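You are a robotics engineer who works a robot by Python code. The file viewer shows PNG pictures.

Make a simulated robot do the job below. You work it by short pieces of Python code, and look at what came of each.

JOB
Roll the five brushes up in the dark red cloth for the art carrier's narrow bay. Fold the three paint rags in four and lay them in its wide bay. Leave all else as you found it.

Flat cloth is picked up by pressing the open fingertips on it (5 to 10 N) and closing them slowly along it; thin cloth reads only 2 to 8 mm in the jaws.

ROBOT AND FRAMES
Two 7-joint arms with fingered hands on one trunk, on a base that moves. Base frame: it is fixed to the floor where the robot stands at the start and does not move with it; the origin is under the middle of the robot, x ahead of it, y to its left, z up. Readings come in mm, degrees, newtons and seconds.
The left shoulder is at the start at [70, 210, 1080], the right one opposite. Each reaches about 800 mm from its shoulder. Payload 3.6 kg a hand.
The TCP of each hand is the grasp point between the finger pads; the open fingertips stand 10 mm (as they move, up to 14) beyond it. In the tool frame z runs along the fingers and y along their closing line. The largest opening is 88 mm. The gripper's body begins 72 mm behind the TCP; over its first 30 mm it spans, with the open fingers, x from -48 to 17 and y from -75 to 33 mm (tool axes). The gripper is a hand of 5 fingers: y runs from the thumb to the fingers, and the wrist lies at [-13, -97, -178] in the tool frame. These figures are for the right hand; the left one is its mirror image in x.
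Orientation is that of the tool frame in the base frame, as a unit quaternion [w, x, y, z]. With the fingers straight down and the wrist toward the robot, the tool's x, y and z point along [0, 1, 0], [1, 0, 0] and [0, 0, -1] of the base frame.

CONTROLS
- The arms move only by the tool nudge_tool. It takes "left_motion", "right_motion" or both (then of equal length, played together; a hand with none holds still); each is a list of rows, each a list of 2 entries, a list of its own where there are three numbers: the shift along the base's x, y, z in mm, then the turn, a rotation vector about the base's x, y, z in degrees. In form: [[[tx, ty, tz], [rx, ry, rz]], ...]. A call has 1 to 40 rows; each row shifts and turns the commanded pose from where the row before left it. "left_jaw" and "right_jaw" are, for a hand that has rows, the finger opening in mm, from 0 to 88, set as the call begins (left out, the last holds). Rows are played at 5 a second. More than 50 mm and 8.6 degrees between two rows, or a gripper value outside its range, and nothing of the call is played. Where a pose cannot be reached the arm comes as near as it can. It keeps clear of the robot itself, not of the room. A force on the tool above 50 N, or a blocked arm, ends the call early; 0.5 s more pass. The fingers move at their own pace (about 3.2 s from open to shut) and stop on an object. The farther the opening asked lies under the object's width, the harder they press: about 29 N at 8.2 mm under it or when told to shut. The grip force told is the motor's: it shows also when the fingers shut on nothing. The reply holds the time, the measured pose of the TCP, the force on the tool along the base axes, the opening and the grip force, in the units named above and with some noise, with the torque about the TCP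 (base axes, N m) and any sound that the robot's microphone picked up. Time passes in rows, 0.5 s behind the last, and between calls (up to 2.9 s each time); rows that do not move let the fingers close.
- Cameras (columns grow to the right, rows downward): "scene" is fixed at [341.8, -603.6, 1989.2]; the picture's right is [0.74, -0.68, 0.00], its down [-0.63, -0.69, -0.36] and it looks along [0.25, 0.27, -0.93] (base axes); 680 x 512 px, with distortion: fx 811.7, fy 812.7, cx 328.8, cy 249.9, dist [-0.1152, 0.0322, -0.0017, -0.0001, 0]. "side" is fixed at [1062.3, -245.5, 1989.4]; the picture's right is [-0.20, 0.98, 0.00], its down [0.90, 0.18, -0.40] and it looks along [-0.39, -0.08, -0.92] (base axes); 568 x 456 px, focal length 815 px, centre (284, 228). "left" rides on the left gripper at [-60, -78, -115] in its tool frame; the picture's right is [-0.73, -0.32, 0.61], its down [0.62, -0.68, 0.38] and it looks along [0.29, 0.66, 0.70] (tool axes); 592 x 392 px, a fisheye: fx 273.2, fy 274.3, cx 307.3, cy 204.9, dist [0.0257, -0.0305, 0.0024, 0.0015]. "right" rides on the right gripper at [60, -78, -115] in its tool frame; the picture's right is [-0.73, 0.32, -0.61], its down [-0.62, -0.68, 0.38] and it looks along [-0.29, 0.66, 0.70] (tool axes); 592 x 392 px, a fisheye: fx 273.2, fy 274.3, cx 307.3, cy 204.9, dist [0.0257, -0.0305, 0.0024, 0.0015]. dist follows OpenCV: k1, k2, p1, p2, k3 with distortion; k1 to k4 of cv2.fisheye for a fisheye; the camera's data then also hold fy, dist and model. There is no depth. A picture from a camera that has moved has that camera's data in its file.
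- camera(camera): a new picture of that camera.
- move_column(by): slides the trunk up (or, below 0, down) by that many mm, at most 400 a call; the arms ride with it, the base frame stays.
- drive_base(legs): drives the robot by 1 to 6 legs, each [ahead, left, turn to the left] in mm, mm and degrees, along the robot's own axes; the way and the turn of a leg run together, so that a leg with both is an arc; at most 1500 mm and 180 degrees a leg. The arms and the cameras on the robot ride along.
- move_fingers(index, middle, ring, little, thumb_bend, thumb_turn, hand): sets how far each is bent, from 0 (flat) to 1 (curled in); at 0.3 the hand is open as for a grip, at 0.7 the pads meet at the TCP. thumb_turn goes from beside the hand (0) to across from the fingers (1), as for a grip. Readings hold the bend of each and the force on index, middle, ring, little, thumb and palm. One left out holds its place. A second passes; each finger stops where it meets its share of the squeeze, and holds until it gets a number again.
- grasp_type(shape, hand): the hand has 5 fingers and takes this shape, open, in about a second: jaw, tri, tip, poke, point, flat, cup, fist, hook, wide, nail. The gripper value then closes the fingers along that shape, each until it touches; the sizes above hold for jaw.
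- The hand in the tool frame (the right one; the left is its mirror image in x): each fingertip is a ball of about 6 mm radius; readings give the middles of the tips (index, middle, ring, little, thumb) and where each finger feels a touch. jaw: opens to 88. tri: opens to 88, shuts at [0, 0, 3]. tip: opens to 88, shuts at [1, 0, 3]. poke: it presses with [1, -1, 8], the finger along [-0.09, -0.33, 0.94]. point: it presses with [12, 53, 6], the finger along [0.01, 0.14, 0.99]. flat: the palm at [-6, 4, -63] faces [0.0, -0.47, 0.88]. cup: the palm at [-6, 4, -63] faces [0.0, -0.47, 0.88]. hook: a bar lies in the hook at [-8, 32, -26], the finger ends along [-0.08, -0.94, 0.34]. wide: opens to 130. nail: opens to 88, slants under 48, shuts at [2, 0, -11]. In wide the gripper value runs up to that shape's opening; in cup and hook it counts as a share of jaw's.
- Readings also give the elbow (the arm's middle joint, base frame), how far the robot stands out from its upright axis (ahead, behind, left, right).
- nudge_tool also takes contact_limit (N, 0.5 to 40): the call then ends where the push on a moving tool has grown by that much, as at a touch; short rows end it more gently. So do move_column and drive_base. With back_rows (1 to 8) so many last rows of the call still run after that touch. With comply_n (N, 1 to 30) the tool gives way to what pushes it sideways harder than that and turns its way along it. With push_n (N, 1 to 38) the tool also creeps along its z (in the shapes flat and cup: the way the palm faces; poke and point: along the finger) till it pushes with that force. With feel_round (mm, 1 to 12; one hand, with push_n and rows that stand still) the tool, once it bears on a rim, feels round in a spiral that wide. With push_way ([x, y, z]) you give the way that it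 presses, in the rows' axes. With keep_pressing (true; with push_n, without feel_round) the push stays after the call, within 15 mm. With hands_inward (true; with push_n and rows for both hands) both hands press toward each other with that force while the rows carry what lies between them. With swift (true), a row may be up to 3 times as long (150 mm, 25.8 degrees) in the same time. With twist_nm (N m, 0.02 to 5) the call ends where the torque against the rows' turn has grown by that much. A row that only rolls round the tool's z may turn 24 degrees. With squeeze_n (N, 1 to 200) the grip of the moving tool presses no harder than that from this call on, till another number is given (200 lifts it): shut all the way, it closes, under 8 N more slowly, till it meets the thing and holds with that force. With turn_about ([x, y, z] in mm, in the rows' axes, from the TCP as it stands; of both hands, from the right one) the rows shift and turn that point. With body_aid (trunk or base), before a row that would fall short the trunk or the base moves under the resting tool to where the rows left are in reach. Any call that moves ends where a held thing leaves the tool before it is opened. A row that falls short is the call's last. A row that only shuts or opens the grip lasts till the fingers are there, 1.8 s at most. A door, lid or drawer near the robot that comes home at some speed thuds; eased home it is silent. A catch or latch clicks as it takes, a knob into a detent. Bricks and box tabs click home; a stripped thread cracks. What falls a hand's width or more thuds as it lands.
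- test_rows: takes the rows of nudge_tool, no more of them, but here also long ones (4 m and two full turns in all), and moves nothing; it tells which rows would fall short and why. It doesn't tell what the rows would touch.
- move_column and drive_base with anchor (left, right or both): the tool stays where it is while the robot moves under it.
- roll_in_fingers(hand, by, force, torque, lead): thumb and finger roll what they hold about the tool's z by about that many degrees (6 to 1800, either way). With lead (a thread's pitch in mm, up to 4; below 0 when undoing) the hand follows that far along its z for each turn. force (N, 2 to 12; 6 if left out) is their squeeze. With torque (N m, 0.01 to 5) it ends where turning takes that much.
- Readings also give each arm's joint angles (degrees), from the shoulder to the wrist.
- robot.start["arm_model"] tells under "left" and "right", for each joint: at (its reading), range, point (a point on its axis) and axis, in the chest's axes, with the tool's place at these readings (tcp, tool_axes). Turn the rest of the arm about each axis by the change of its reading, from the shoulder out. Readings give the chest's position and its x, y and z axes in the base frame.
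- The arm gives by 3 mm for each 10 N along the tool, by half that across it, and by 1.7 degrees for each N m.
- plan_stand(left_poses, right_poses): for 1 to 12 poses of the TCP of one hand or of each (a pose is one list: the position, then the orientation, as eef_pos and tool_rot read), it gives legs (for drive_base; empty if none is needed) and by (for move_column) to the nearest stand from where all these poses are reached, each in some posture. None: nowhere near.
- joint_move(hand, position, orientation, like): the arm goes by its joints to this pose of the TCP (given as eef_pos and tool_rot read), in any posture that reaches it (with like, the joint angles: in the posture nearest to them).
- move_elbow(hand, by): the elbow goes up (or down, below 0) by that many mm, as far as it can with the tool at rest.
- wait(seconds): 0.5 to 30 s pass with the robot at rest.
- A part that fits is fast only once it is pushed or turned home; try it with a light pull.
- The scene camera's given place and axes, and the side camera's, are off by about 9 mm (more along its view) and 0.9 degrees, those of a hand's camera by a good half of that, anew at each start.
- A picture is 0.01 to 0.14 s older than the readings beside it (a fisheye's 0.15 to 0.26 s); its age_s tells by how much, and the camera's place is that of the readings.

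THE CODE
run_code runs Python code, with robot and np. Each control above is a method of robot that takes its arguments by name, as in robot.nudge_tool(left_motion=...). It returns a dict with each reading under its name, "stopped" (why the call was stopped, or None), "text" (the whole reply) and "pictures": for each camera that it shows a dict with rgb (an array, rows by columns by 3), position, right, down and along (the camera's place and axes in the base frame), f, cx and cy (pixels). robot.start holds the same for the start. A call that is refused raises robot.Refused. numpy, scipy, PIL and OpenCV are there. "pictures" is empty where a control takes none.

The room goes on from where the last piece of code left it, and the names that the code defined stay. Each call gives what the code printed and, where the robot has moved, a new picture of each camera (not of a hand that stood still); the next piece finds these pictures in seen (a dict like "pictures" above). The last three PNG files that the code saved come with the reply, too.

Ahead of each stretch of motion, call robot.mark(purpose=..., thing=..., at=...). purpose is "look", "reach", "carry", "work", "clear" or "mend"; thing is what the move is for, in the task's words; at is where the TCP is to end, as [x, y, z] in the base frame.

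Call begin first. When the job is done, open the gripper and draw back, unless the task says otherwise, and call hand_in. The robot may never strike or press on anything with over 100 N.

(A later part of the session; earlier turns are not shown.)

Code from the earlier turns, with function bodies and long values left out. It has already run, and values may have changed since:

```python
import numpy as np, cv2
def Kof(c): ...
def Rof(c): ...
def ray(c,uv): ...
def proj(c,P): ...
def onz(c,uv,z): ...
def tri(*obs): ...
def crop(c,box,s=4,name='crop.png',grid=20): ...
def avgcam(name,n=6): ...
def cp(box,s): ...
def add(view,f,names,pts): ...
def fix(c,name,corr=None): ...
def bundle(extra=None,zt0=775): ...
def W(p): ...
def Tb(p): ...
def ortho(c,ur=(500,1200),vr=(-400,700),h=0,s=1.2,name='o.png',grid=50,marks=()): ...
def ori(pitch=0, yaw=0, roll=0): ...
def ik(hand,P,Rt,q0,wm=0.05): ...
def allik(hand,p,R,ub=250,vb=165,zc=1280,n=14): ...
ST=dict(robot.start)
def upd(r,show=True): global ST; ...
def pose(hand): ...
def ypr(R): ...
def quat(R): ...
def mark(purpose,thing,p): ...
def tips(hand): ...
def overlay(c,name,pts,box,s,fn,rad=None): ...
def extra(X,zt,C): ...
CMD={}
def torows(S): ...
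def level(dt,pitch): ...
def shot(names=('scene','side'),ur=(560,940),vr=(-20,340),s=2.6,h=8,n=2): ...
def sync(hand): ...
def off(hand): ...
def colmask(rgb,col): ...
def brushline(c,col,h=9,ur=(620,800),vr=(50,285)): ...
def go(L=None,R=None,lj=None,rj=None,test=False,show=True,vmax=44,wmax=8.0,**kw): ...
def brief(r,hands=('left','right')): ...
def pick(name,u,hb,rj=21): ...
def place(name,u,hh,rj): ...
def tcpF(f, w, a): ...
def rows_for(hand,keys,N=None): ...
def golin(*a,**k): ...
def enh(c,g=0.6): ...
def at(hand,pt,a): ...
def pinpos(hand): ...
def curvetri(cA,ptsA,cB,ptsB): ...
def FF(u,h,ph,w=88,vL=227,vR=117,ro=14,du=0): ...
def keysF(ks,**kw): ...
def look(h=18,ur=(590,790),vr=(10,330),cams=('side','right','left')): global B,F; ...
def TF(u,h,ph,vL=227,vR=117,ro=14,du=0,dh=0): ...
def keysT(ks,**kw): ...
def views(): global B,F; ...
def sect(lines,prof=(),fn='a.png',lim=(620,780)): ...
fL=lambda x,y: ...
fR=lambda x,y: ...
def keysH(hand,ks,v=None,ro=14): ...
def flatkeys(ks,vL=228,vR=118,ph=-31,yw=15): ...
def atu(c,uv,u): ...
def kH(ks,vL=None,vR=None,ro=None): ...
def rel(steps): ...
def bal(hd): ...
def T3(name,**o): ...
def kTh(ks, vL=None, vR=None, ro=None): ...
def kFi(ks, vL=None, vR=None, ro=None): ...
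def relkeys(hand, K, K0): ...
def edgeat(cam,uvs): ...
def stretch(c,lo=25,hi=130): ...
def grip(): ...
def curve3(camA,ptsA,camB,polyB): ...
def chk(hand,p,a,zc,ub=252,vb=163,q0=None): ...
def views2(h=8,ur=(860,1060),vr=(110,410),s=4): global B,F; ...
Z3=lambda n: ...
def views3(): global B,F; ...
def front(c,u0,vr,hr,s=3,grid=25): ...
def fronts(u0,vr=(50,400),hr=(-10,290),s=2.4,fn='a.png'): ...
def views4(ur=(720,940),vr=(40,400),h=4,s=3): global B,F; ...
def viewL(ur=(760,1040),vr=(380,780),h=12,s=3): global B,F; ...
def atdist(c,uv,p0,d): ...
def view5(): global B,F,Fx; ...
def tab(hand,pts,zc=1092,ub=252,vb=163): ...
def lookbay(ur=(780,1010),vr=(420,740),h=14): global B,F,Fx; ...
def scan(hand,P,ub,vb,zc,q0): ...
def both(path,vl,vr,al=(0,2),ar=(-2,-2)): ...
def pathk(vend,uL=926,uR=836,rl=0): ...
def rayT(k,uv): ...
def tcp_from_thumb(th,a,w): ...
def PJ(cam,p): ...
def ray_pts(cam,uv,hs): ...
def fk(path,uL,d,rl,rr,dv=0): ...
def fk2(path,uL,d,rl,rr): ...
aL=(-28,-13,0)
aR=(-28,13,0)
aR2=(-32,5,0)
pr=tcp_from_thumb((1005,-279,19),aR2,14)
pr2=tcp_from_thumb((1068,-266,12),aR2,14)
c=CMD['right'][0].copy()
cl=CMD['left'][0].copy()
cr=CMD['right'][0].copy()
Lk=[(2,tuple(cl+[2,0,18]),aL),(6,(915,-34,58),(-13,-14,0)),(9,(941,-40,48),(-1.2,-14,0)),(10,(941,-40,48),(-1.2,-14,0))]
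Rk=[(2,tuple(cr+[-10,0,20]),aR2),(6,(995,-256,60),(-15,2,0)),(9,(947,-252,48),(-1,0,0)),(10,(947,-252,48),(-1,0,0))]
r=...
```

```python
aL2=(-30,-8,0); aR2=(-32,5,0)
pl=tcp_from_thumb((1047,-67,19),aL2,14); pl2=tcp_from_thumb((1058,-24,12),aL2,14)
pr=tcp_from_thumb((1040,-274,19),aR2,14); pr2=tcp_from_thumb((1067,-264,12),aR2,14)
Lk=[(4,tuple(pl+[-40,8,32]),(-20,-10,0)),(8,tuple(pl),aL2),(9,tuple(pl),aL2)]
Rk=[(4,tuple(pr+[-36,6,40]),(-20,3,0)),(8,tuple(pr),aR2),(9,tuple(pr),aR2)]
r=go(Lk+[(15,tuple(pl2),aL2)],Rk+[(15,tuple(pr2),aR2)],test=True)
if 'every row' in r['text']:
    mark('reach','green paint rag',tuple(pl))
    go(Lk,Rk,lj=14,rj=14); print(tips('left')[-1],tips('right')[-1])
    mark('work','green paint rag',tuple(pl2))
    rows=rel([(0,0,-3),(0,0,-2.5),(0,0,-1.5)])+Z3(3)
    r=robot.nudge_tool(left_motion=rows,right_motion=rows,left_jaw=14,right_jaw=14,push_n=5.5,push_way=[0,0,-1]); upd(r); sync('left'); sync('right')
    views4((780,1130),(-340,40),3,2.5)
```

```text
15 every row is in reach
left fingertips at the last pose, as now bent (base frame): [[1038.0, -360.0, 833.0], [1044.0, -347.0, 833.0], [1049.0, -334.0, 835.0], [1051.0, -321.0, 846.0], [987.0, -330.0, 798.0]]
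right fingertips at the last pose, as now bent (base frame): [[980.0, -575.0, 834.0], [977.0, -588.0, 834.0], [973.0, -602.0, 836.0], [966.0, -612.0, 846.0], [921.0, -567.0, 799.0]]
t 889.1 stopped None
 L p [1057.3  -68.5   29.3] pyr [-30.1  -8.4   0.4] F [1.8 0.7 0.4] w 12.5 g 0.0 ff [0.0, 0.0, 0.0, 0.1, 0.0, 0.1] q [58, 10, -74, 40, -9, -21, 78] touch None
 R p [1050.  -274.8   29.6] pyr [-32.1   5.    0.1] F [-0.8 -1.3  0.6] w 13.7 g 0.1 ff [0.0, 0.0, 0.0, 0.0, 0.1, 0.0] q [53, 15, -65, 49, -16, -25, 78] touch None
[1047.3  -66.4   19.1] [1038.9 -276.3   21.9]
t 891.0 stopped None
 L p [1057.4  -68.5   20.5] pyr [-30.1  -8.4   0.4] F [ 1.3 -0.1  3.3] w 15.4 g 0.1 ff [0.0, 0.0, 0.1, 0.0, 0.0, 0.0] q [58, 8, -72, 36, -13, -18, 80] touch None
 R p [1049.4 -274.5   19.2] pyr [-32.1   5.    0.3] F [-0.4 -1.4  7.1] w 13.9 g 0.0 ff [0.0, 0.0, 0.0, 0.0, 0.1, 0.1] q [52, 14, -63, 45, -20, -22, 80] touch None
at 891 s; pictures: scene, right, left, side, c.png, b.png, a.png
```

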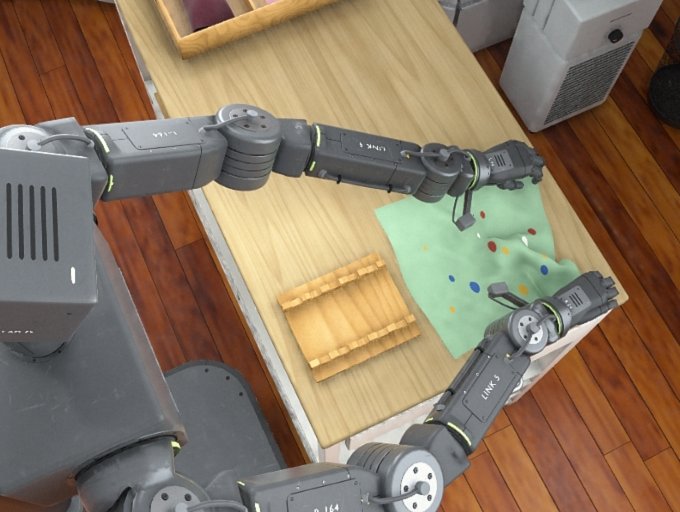

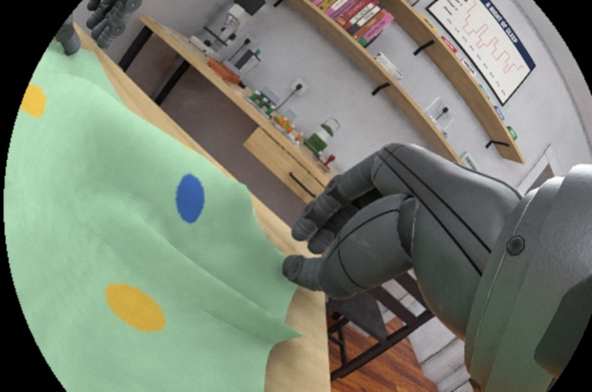

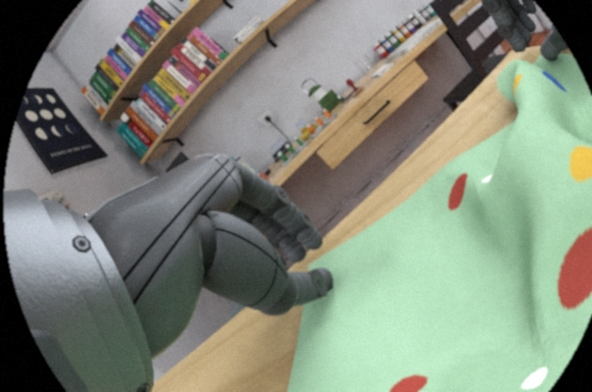

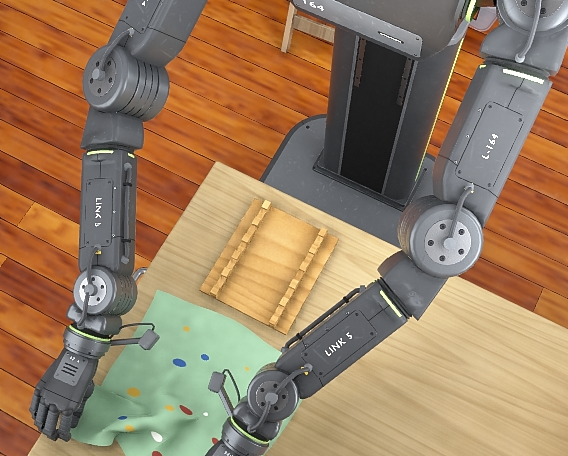

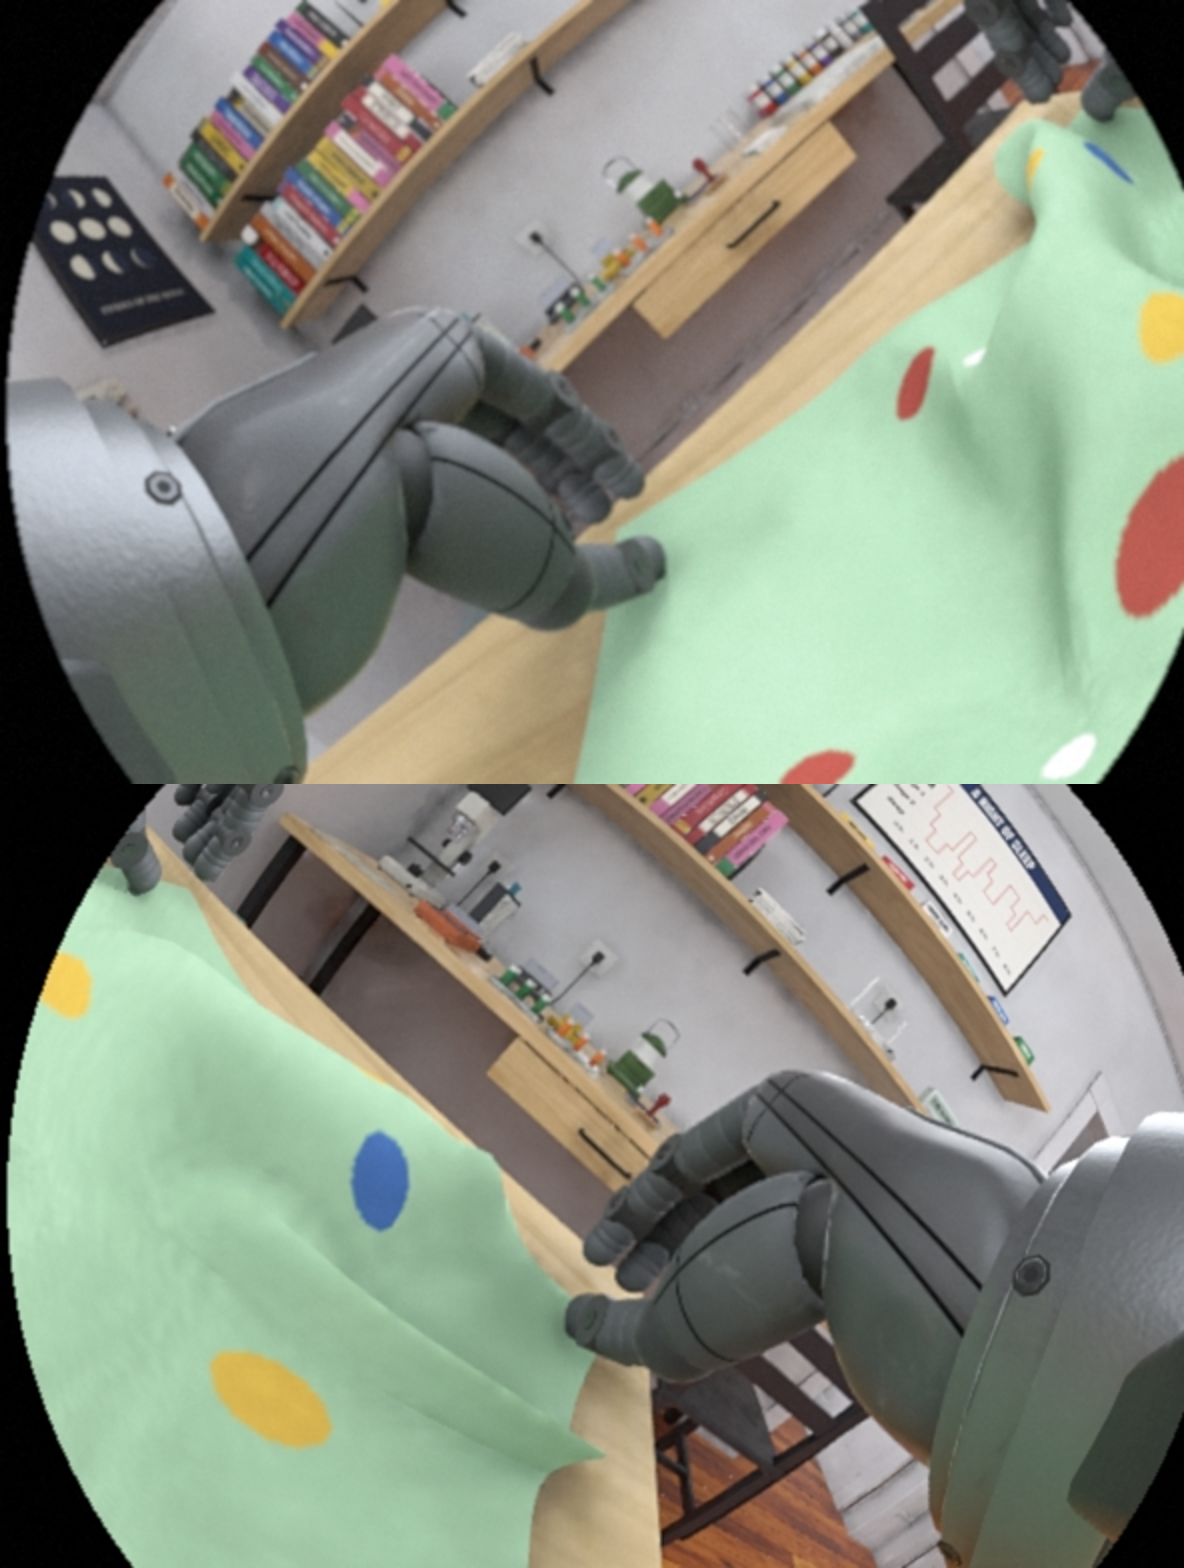

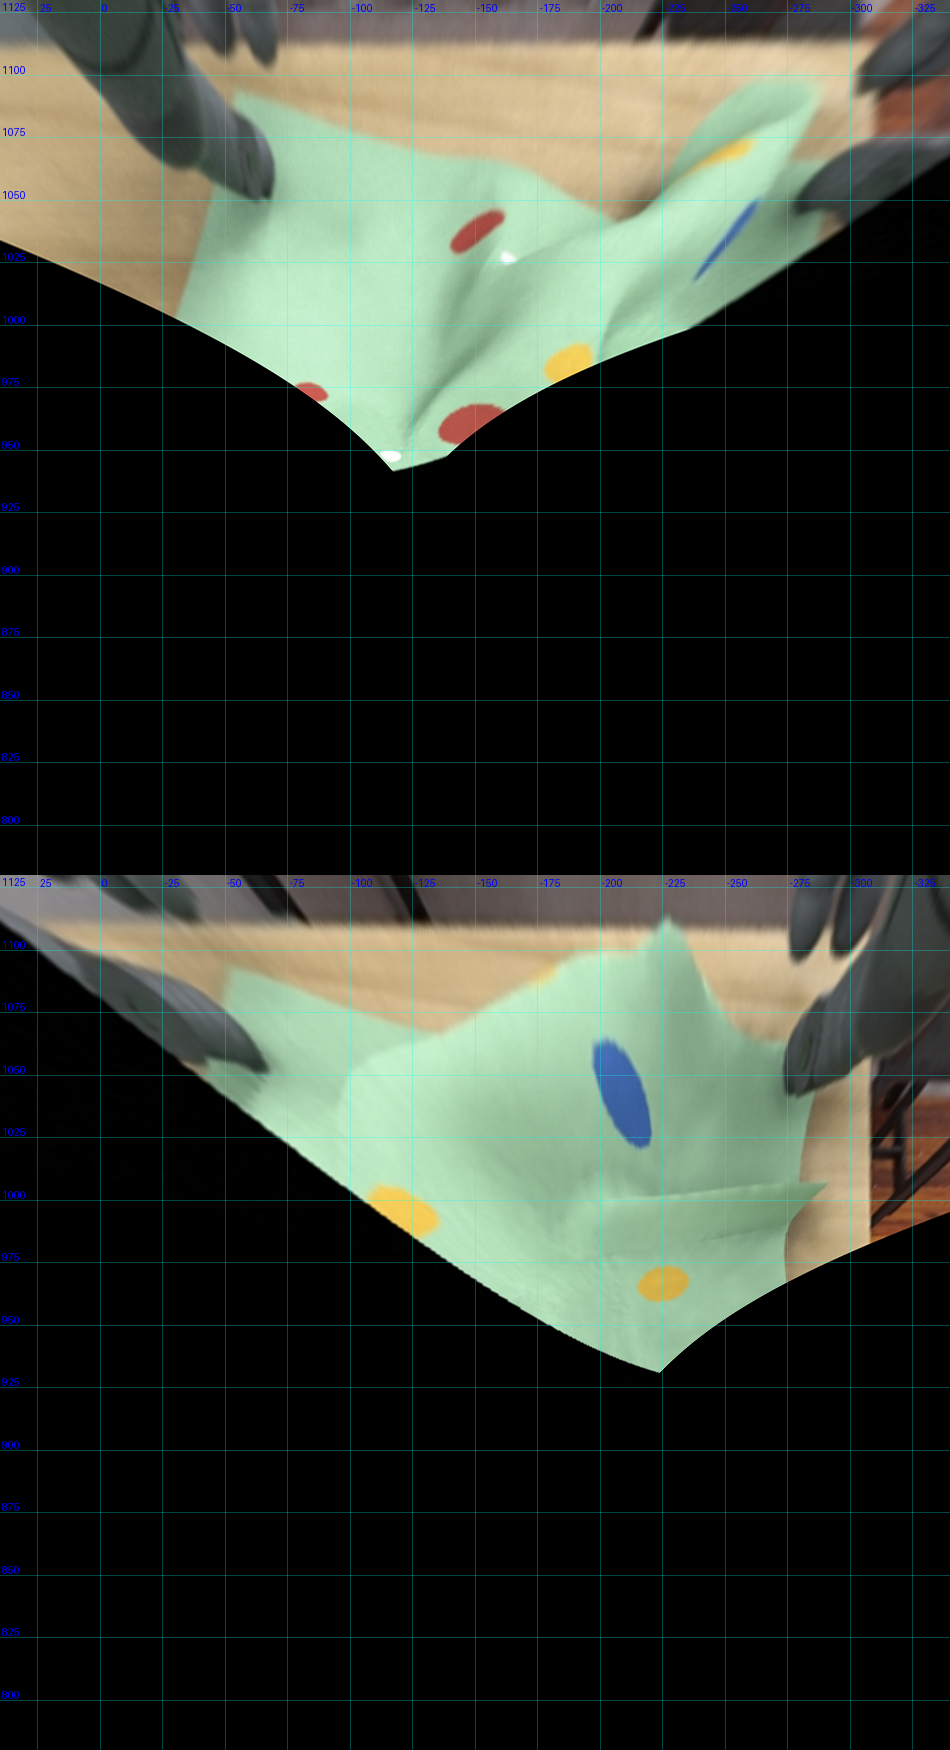

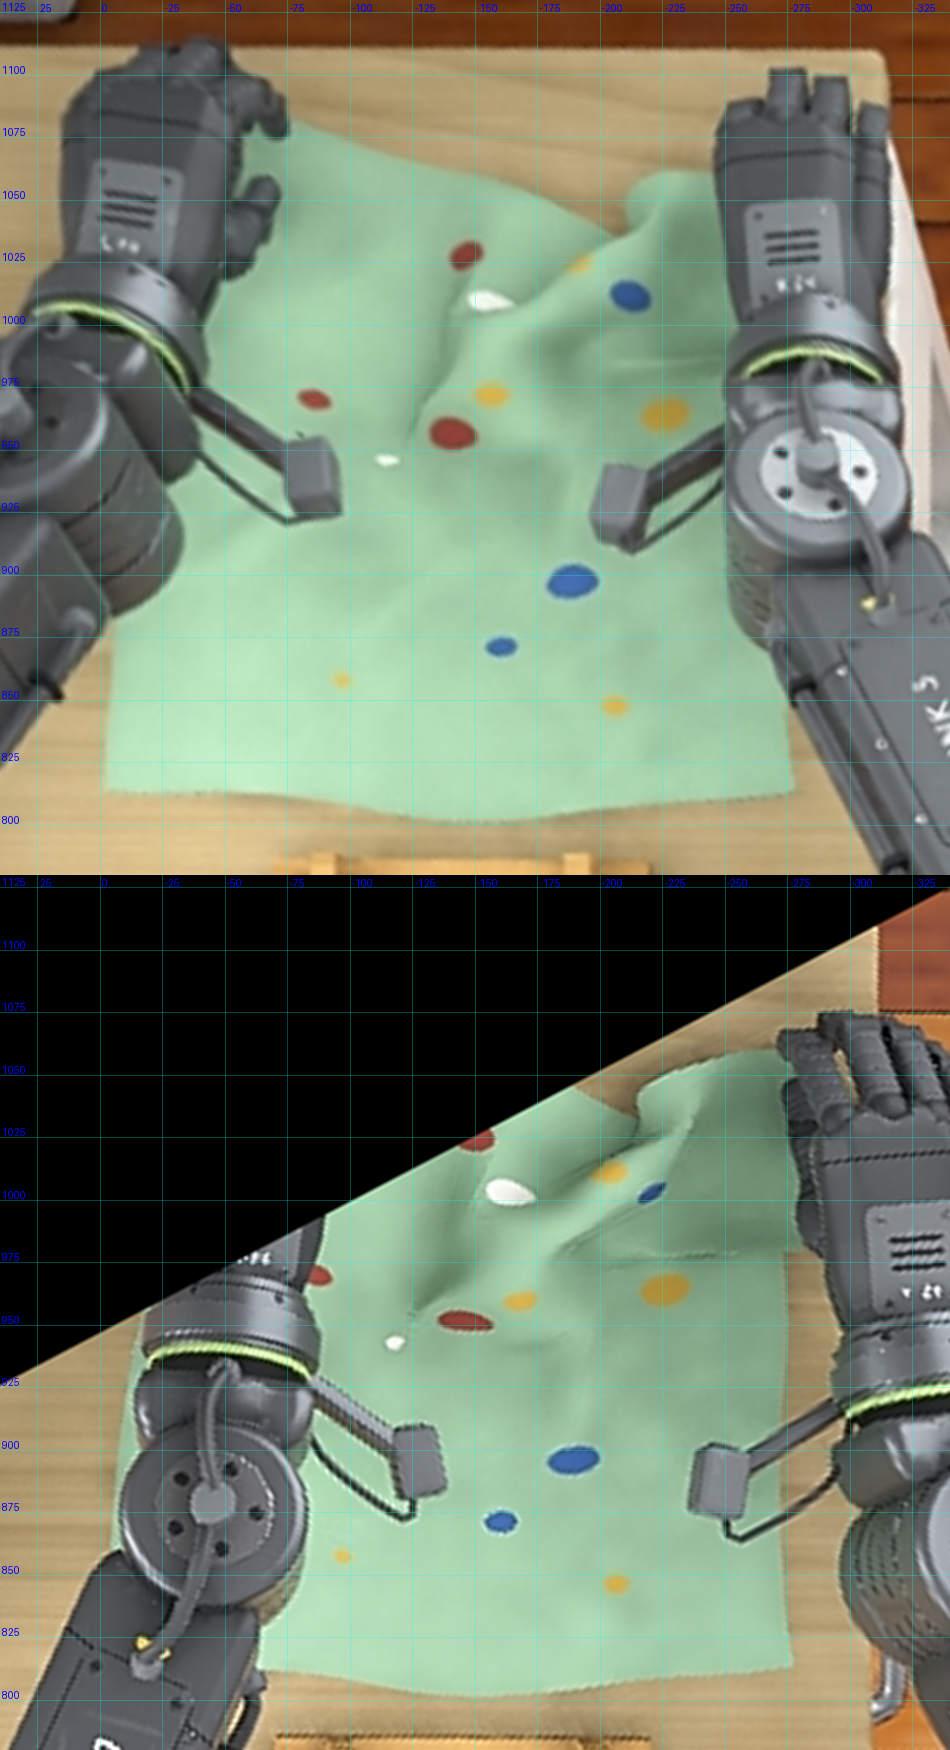

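```python
n=7
w=np.sin(np.linspace(0.45,np.pi-0.45,n)); w/=w.sum()
dl=np.array([8,44,0]); dr=np.array([27,10,0])
Lr=rel([(0,0,-0.7)])+Z3(1)+rel([tuple(dl*x) for x in w])+Z3(1); Rr=Z3(2)+rel([tuple(dr*x) for x in w])+Z3(1)
t=robot.test_rows(left_motion=Lr,right_motion=Rr); print(t['text'][:100])
if 'every row' in t['text']:
    r=robot.nudge_tool(left_motion=Lr,right_motion=Rr,left_jaw=14,right_jaw=14,push_n=5.5,push_way=[0,0,-1]); upd(r); sync('left'); sync('right')
    views4((780,1130),(-340,40),3,2.5)
```

```text
every row is in reach
left fingertips at the last pose, as now bent (base frame): [[1020.0, -351.0, 
t 893.6 stopped None
 L p [1064.8  -25.5   21.5] pyr [-30.1  -8.4   0.2] F [ 0.4 -1.4  7.1] w 14.4 g 0.1 ff [0.0, 0.1, 0.0, 0.0, 0.1, 0.1] q [59, 11, -72, 34, -10, -13, 79] touch None
 R p [1077.4 -264.7   23. ] pyr [-32.    5.1   0.1] F [-2.  -2.3  4.1] w 12.7 g 0.1 ff [0.0, 0.1, 0.0, 0.0, 0.1, 0.0] q [58, 1, -57, 19, -35, -10, 89] touch None
at 894 s; pictures: scene, right, left, side, c.png, b.png, a.png
```

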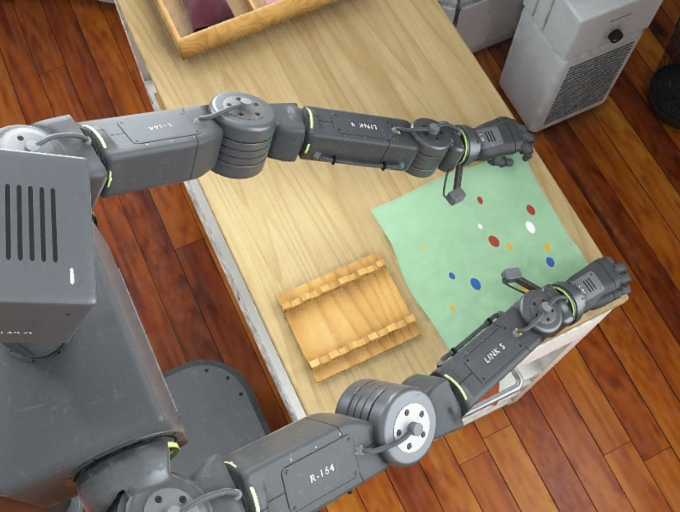

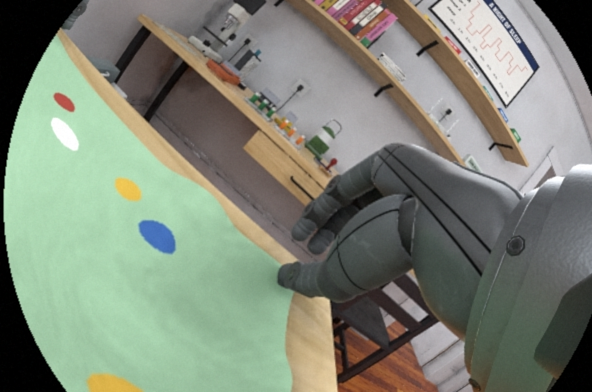

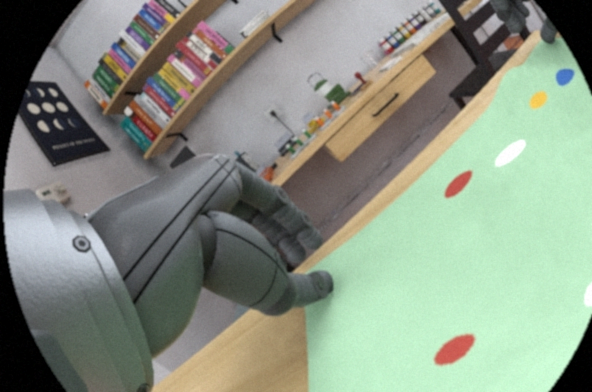

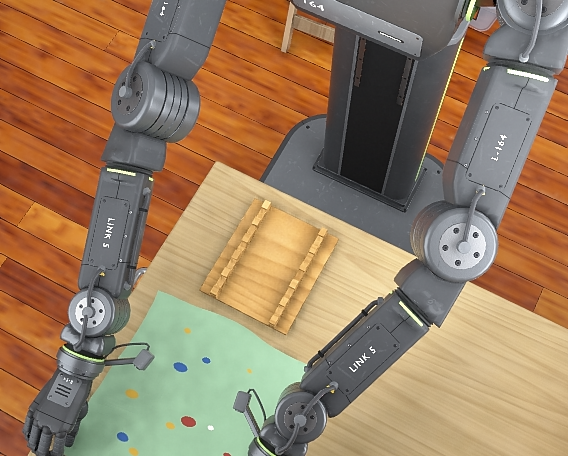

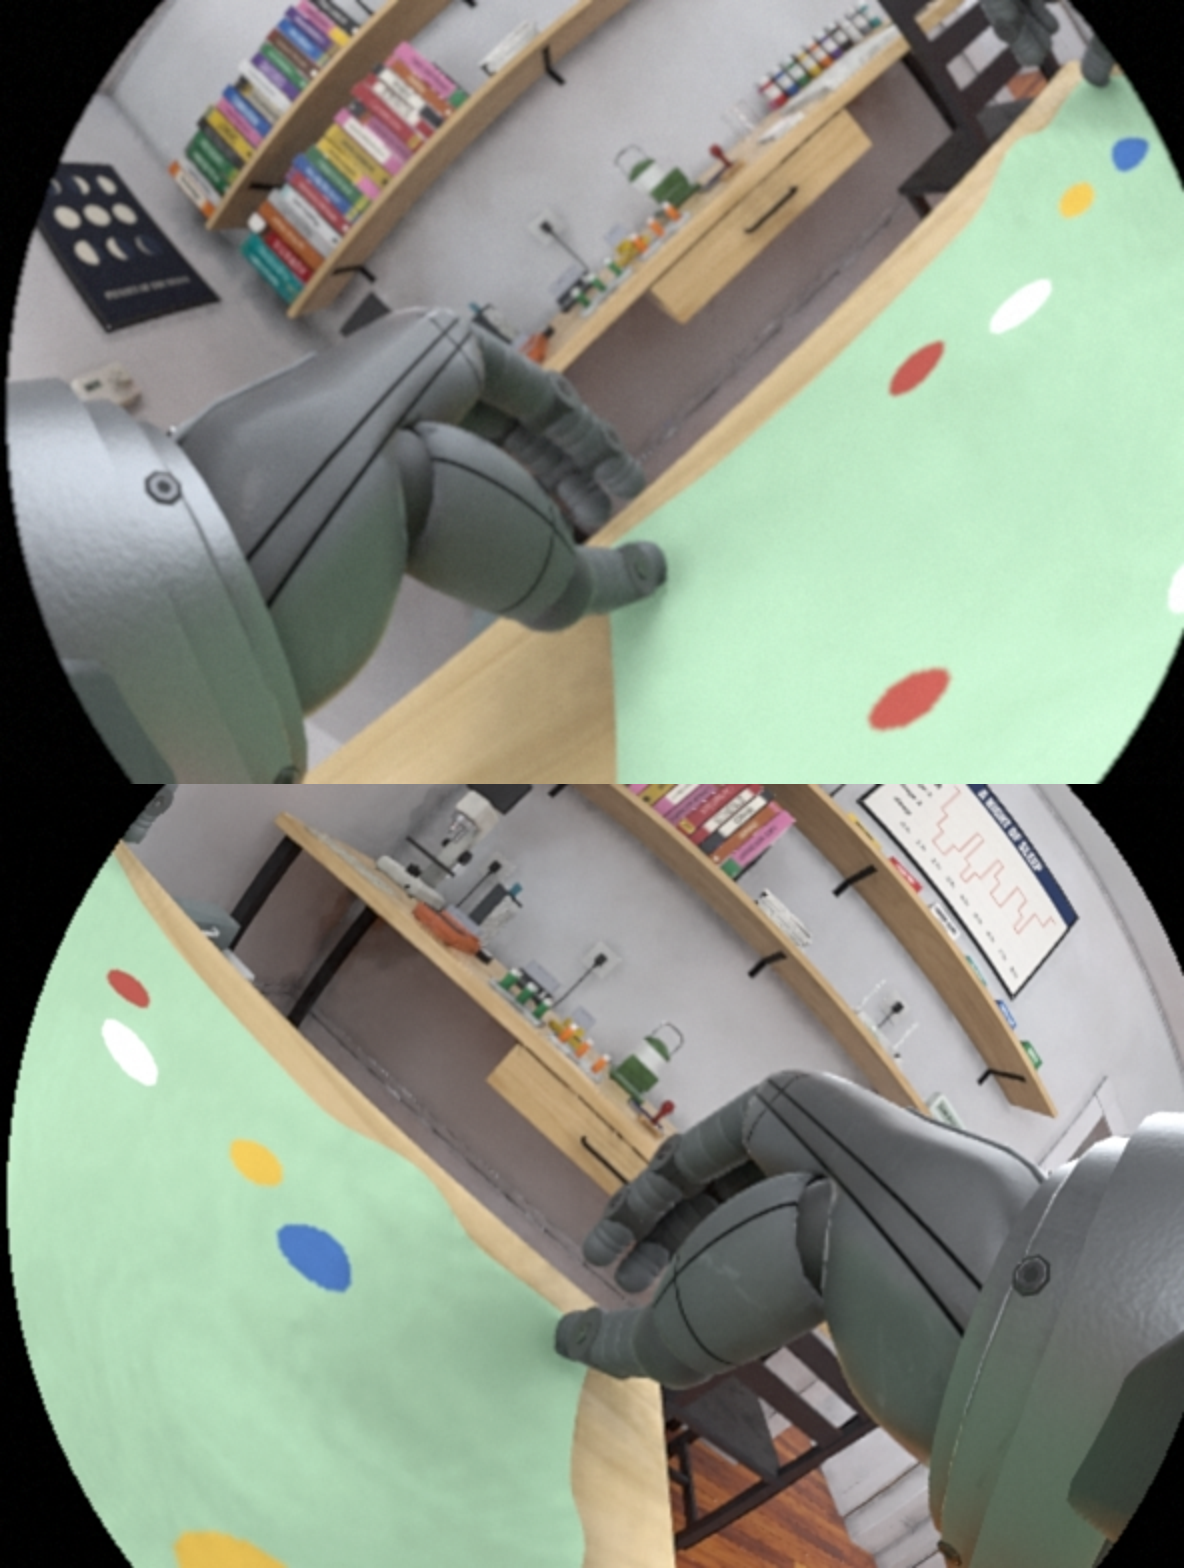

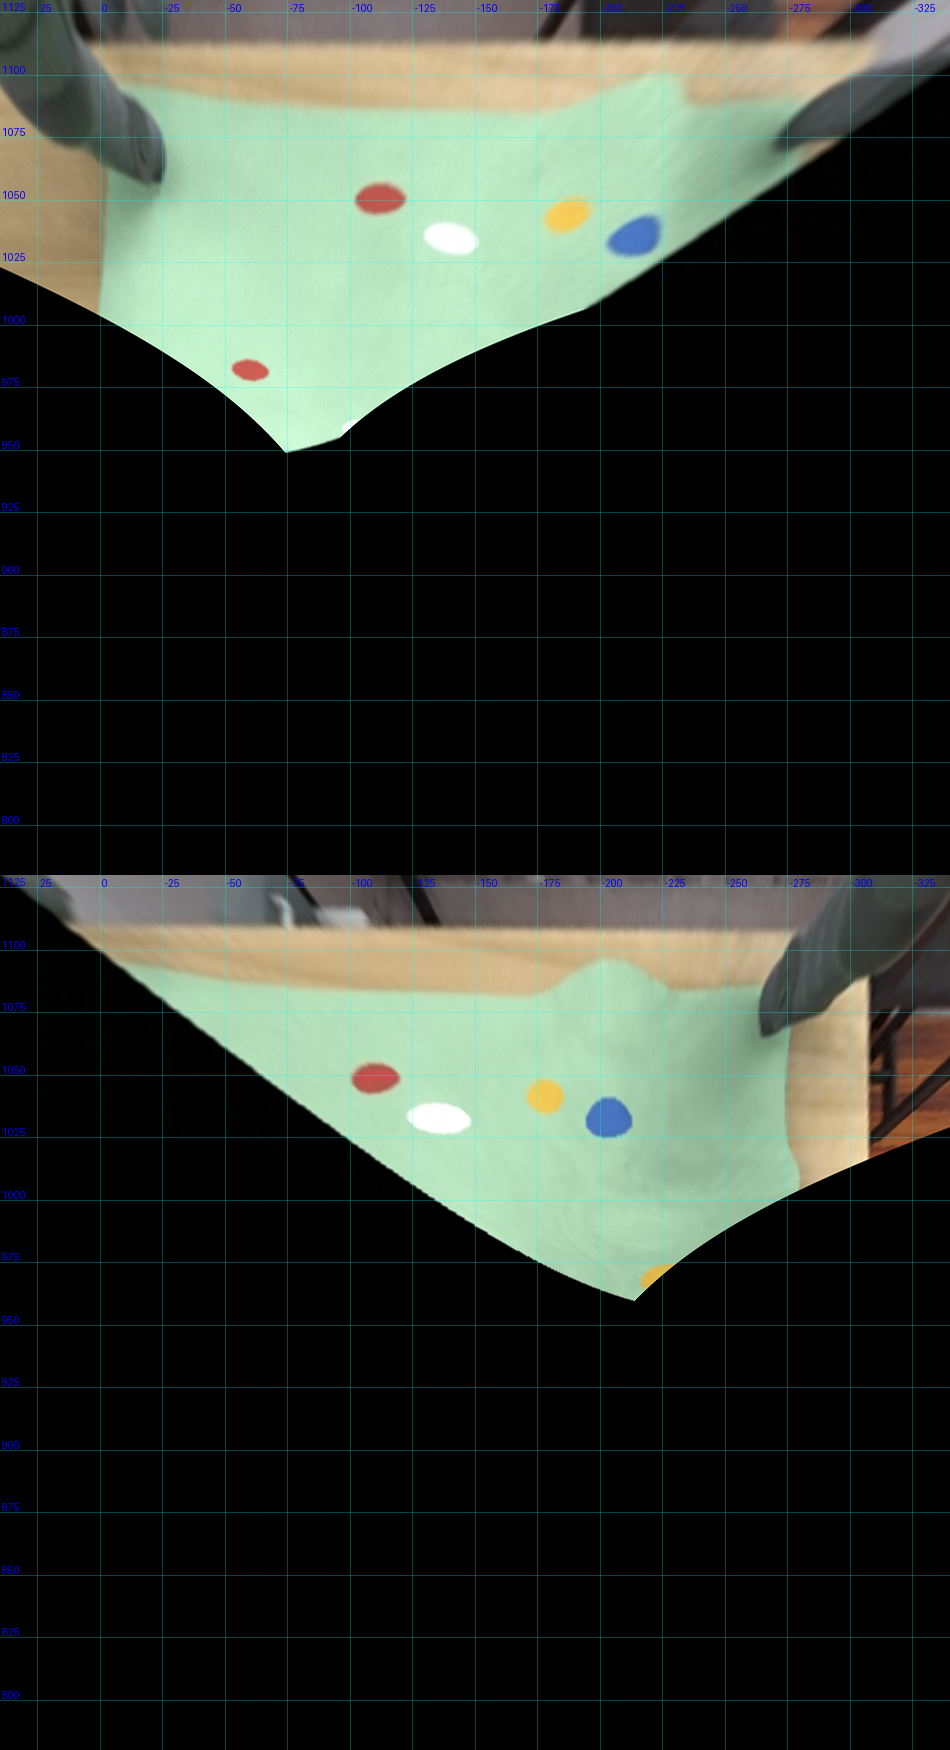

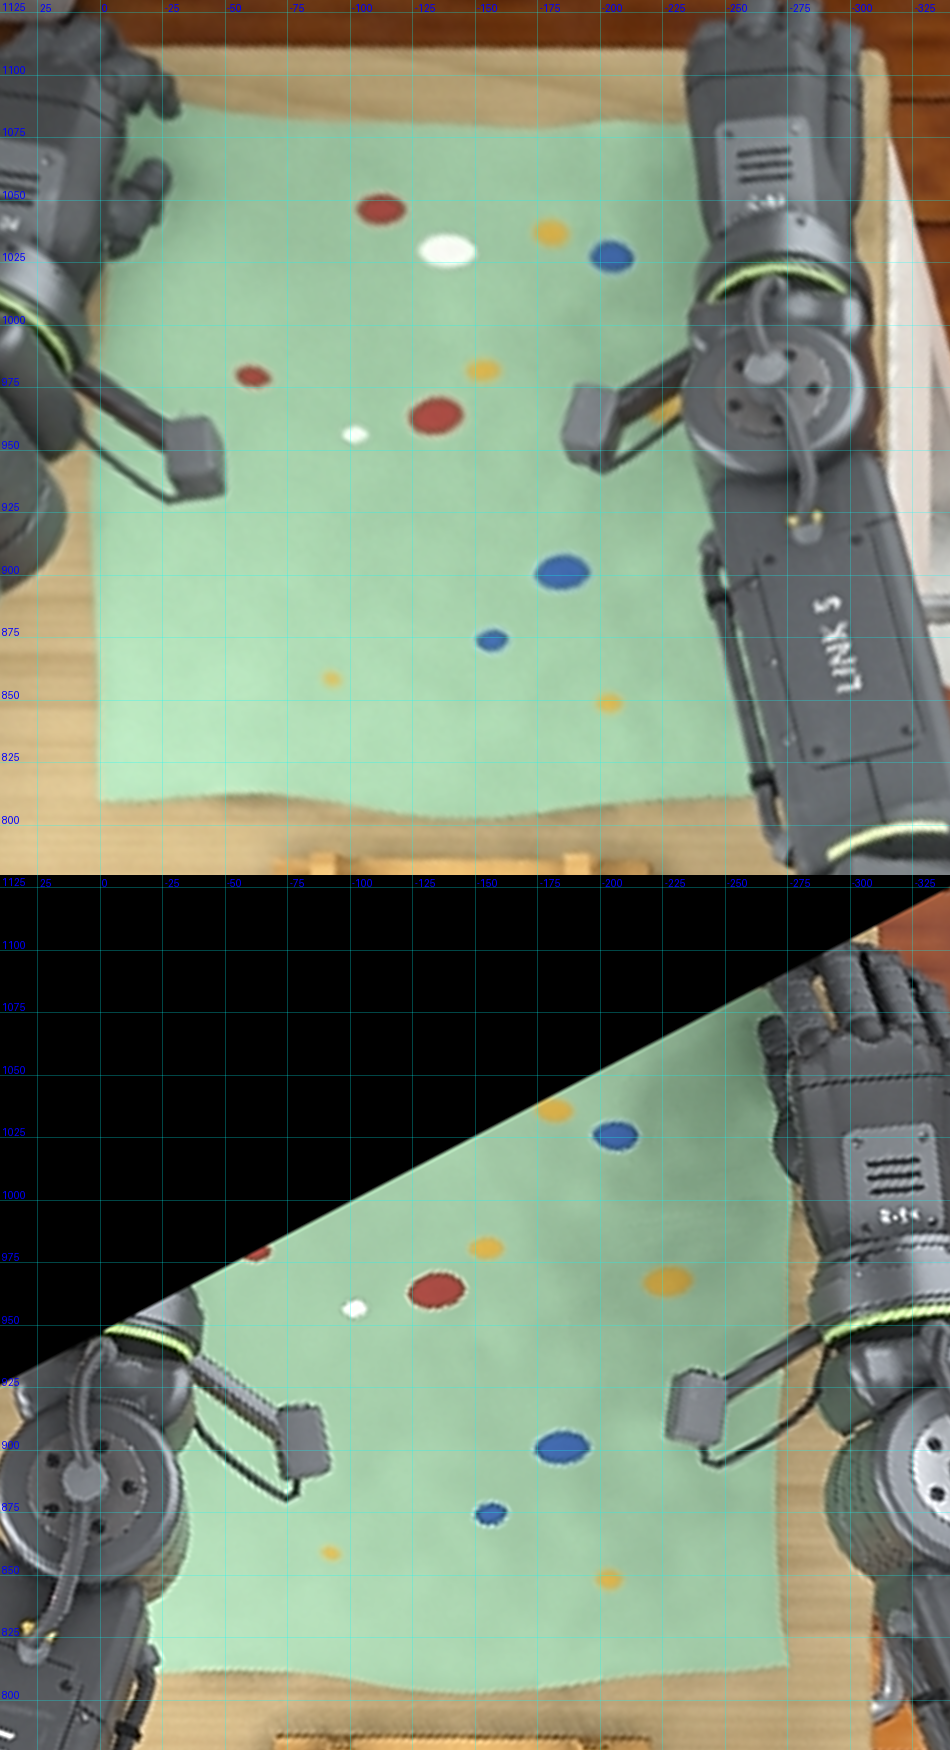

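```python
cl=CMD['left'][0].copy(); cr=CMD['right'][0].copy()
mark('reach','green paint rag',(947,-21,30))
Lk=[(2,tuple(cl+[-4,0,18]),aL2),(6,(995,-22,52),(-15,-4,0)),(10,(947,-21,30),(-1.2,0,0)),(11,(947,-21,30),(-1.2,0,0))]
Rk=[(2,tuple(cr+[-4,0,18]),aR2),(6,(998,-255,52),(-15,2,0)),(10,(946,-249,30),(-0.8,0,0)),(11,(946,-249,30),(-0.8,0,0))]
r=go(Lk,Rk,test=True)
if 'every row' in r['text']:
    r=go(Lk,Rk,lj=56,rj=56); M0=(r['left_moment'],r['right_moment']); print(M0)
    views4((780,1130),(-340,40),3,2.5)
```

```text
11 every row is in reach
left fingertips at the last pose, as now bent (base frame): [[910.0, -310.0, 822.0], [914.0, -296.0, 824.0], [918.0, -283.0, 827.0], [924.0, -271.0, 837.0], [887.0, -297.0, 824.0]]
right fingertips at the last pose, as now bent (base frame): [[842.0, -518.0, 824.0], [838.0, -532.0, 824.0], [834.0, -545.0, 827.0], [832.0, -558.0, 837.0], [814.0, -515.0, 824.0]]
t 896.7 stopped None
 L p [947.8 -19.4  30.7] pyr [-0.9  0.5  0.3] F [1.  0.5 1.4] w 58.6 g 0.0 ff [0.1, 0.0, 0.0, 0.0, 0.1, 0.1] q [66, 28, -86, 74, 38, -55, 61] touch None
 R p [ 945.3 -249.2   31.1] pyr [-1.  -0.1 -0.3] F [ 0.5 -0.8  0. ] w 55.7 g 0.1 ff [0.0, 0.0, 0.1, 0.1, 0.0, 0.0] q [53, 20, -63, 72, 25, -64, 50] touch None
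([0.01, 0.22, -0.05], [0.12, 0.03, 0.08])
at 897 s; pictures: scene, right, left, side, c.png, b.png, a.png
```

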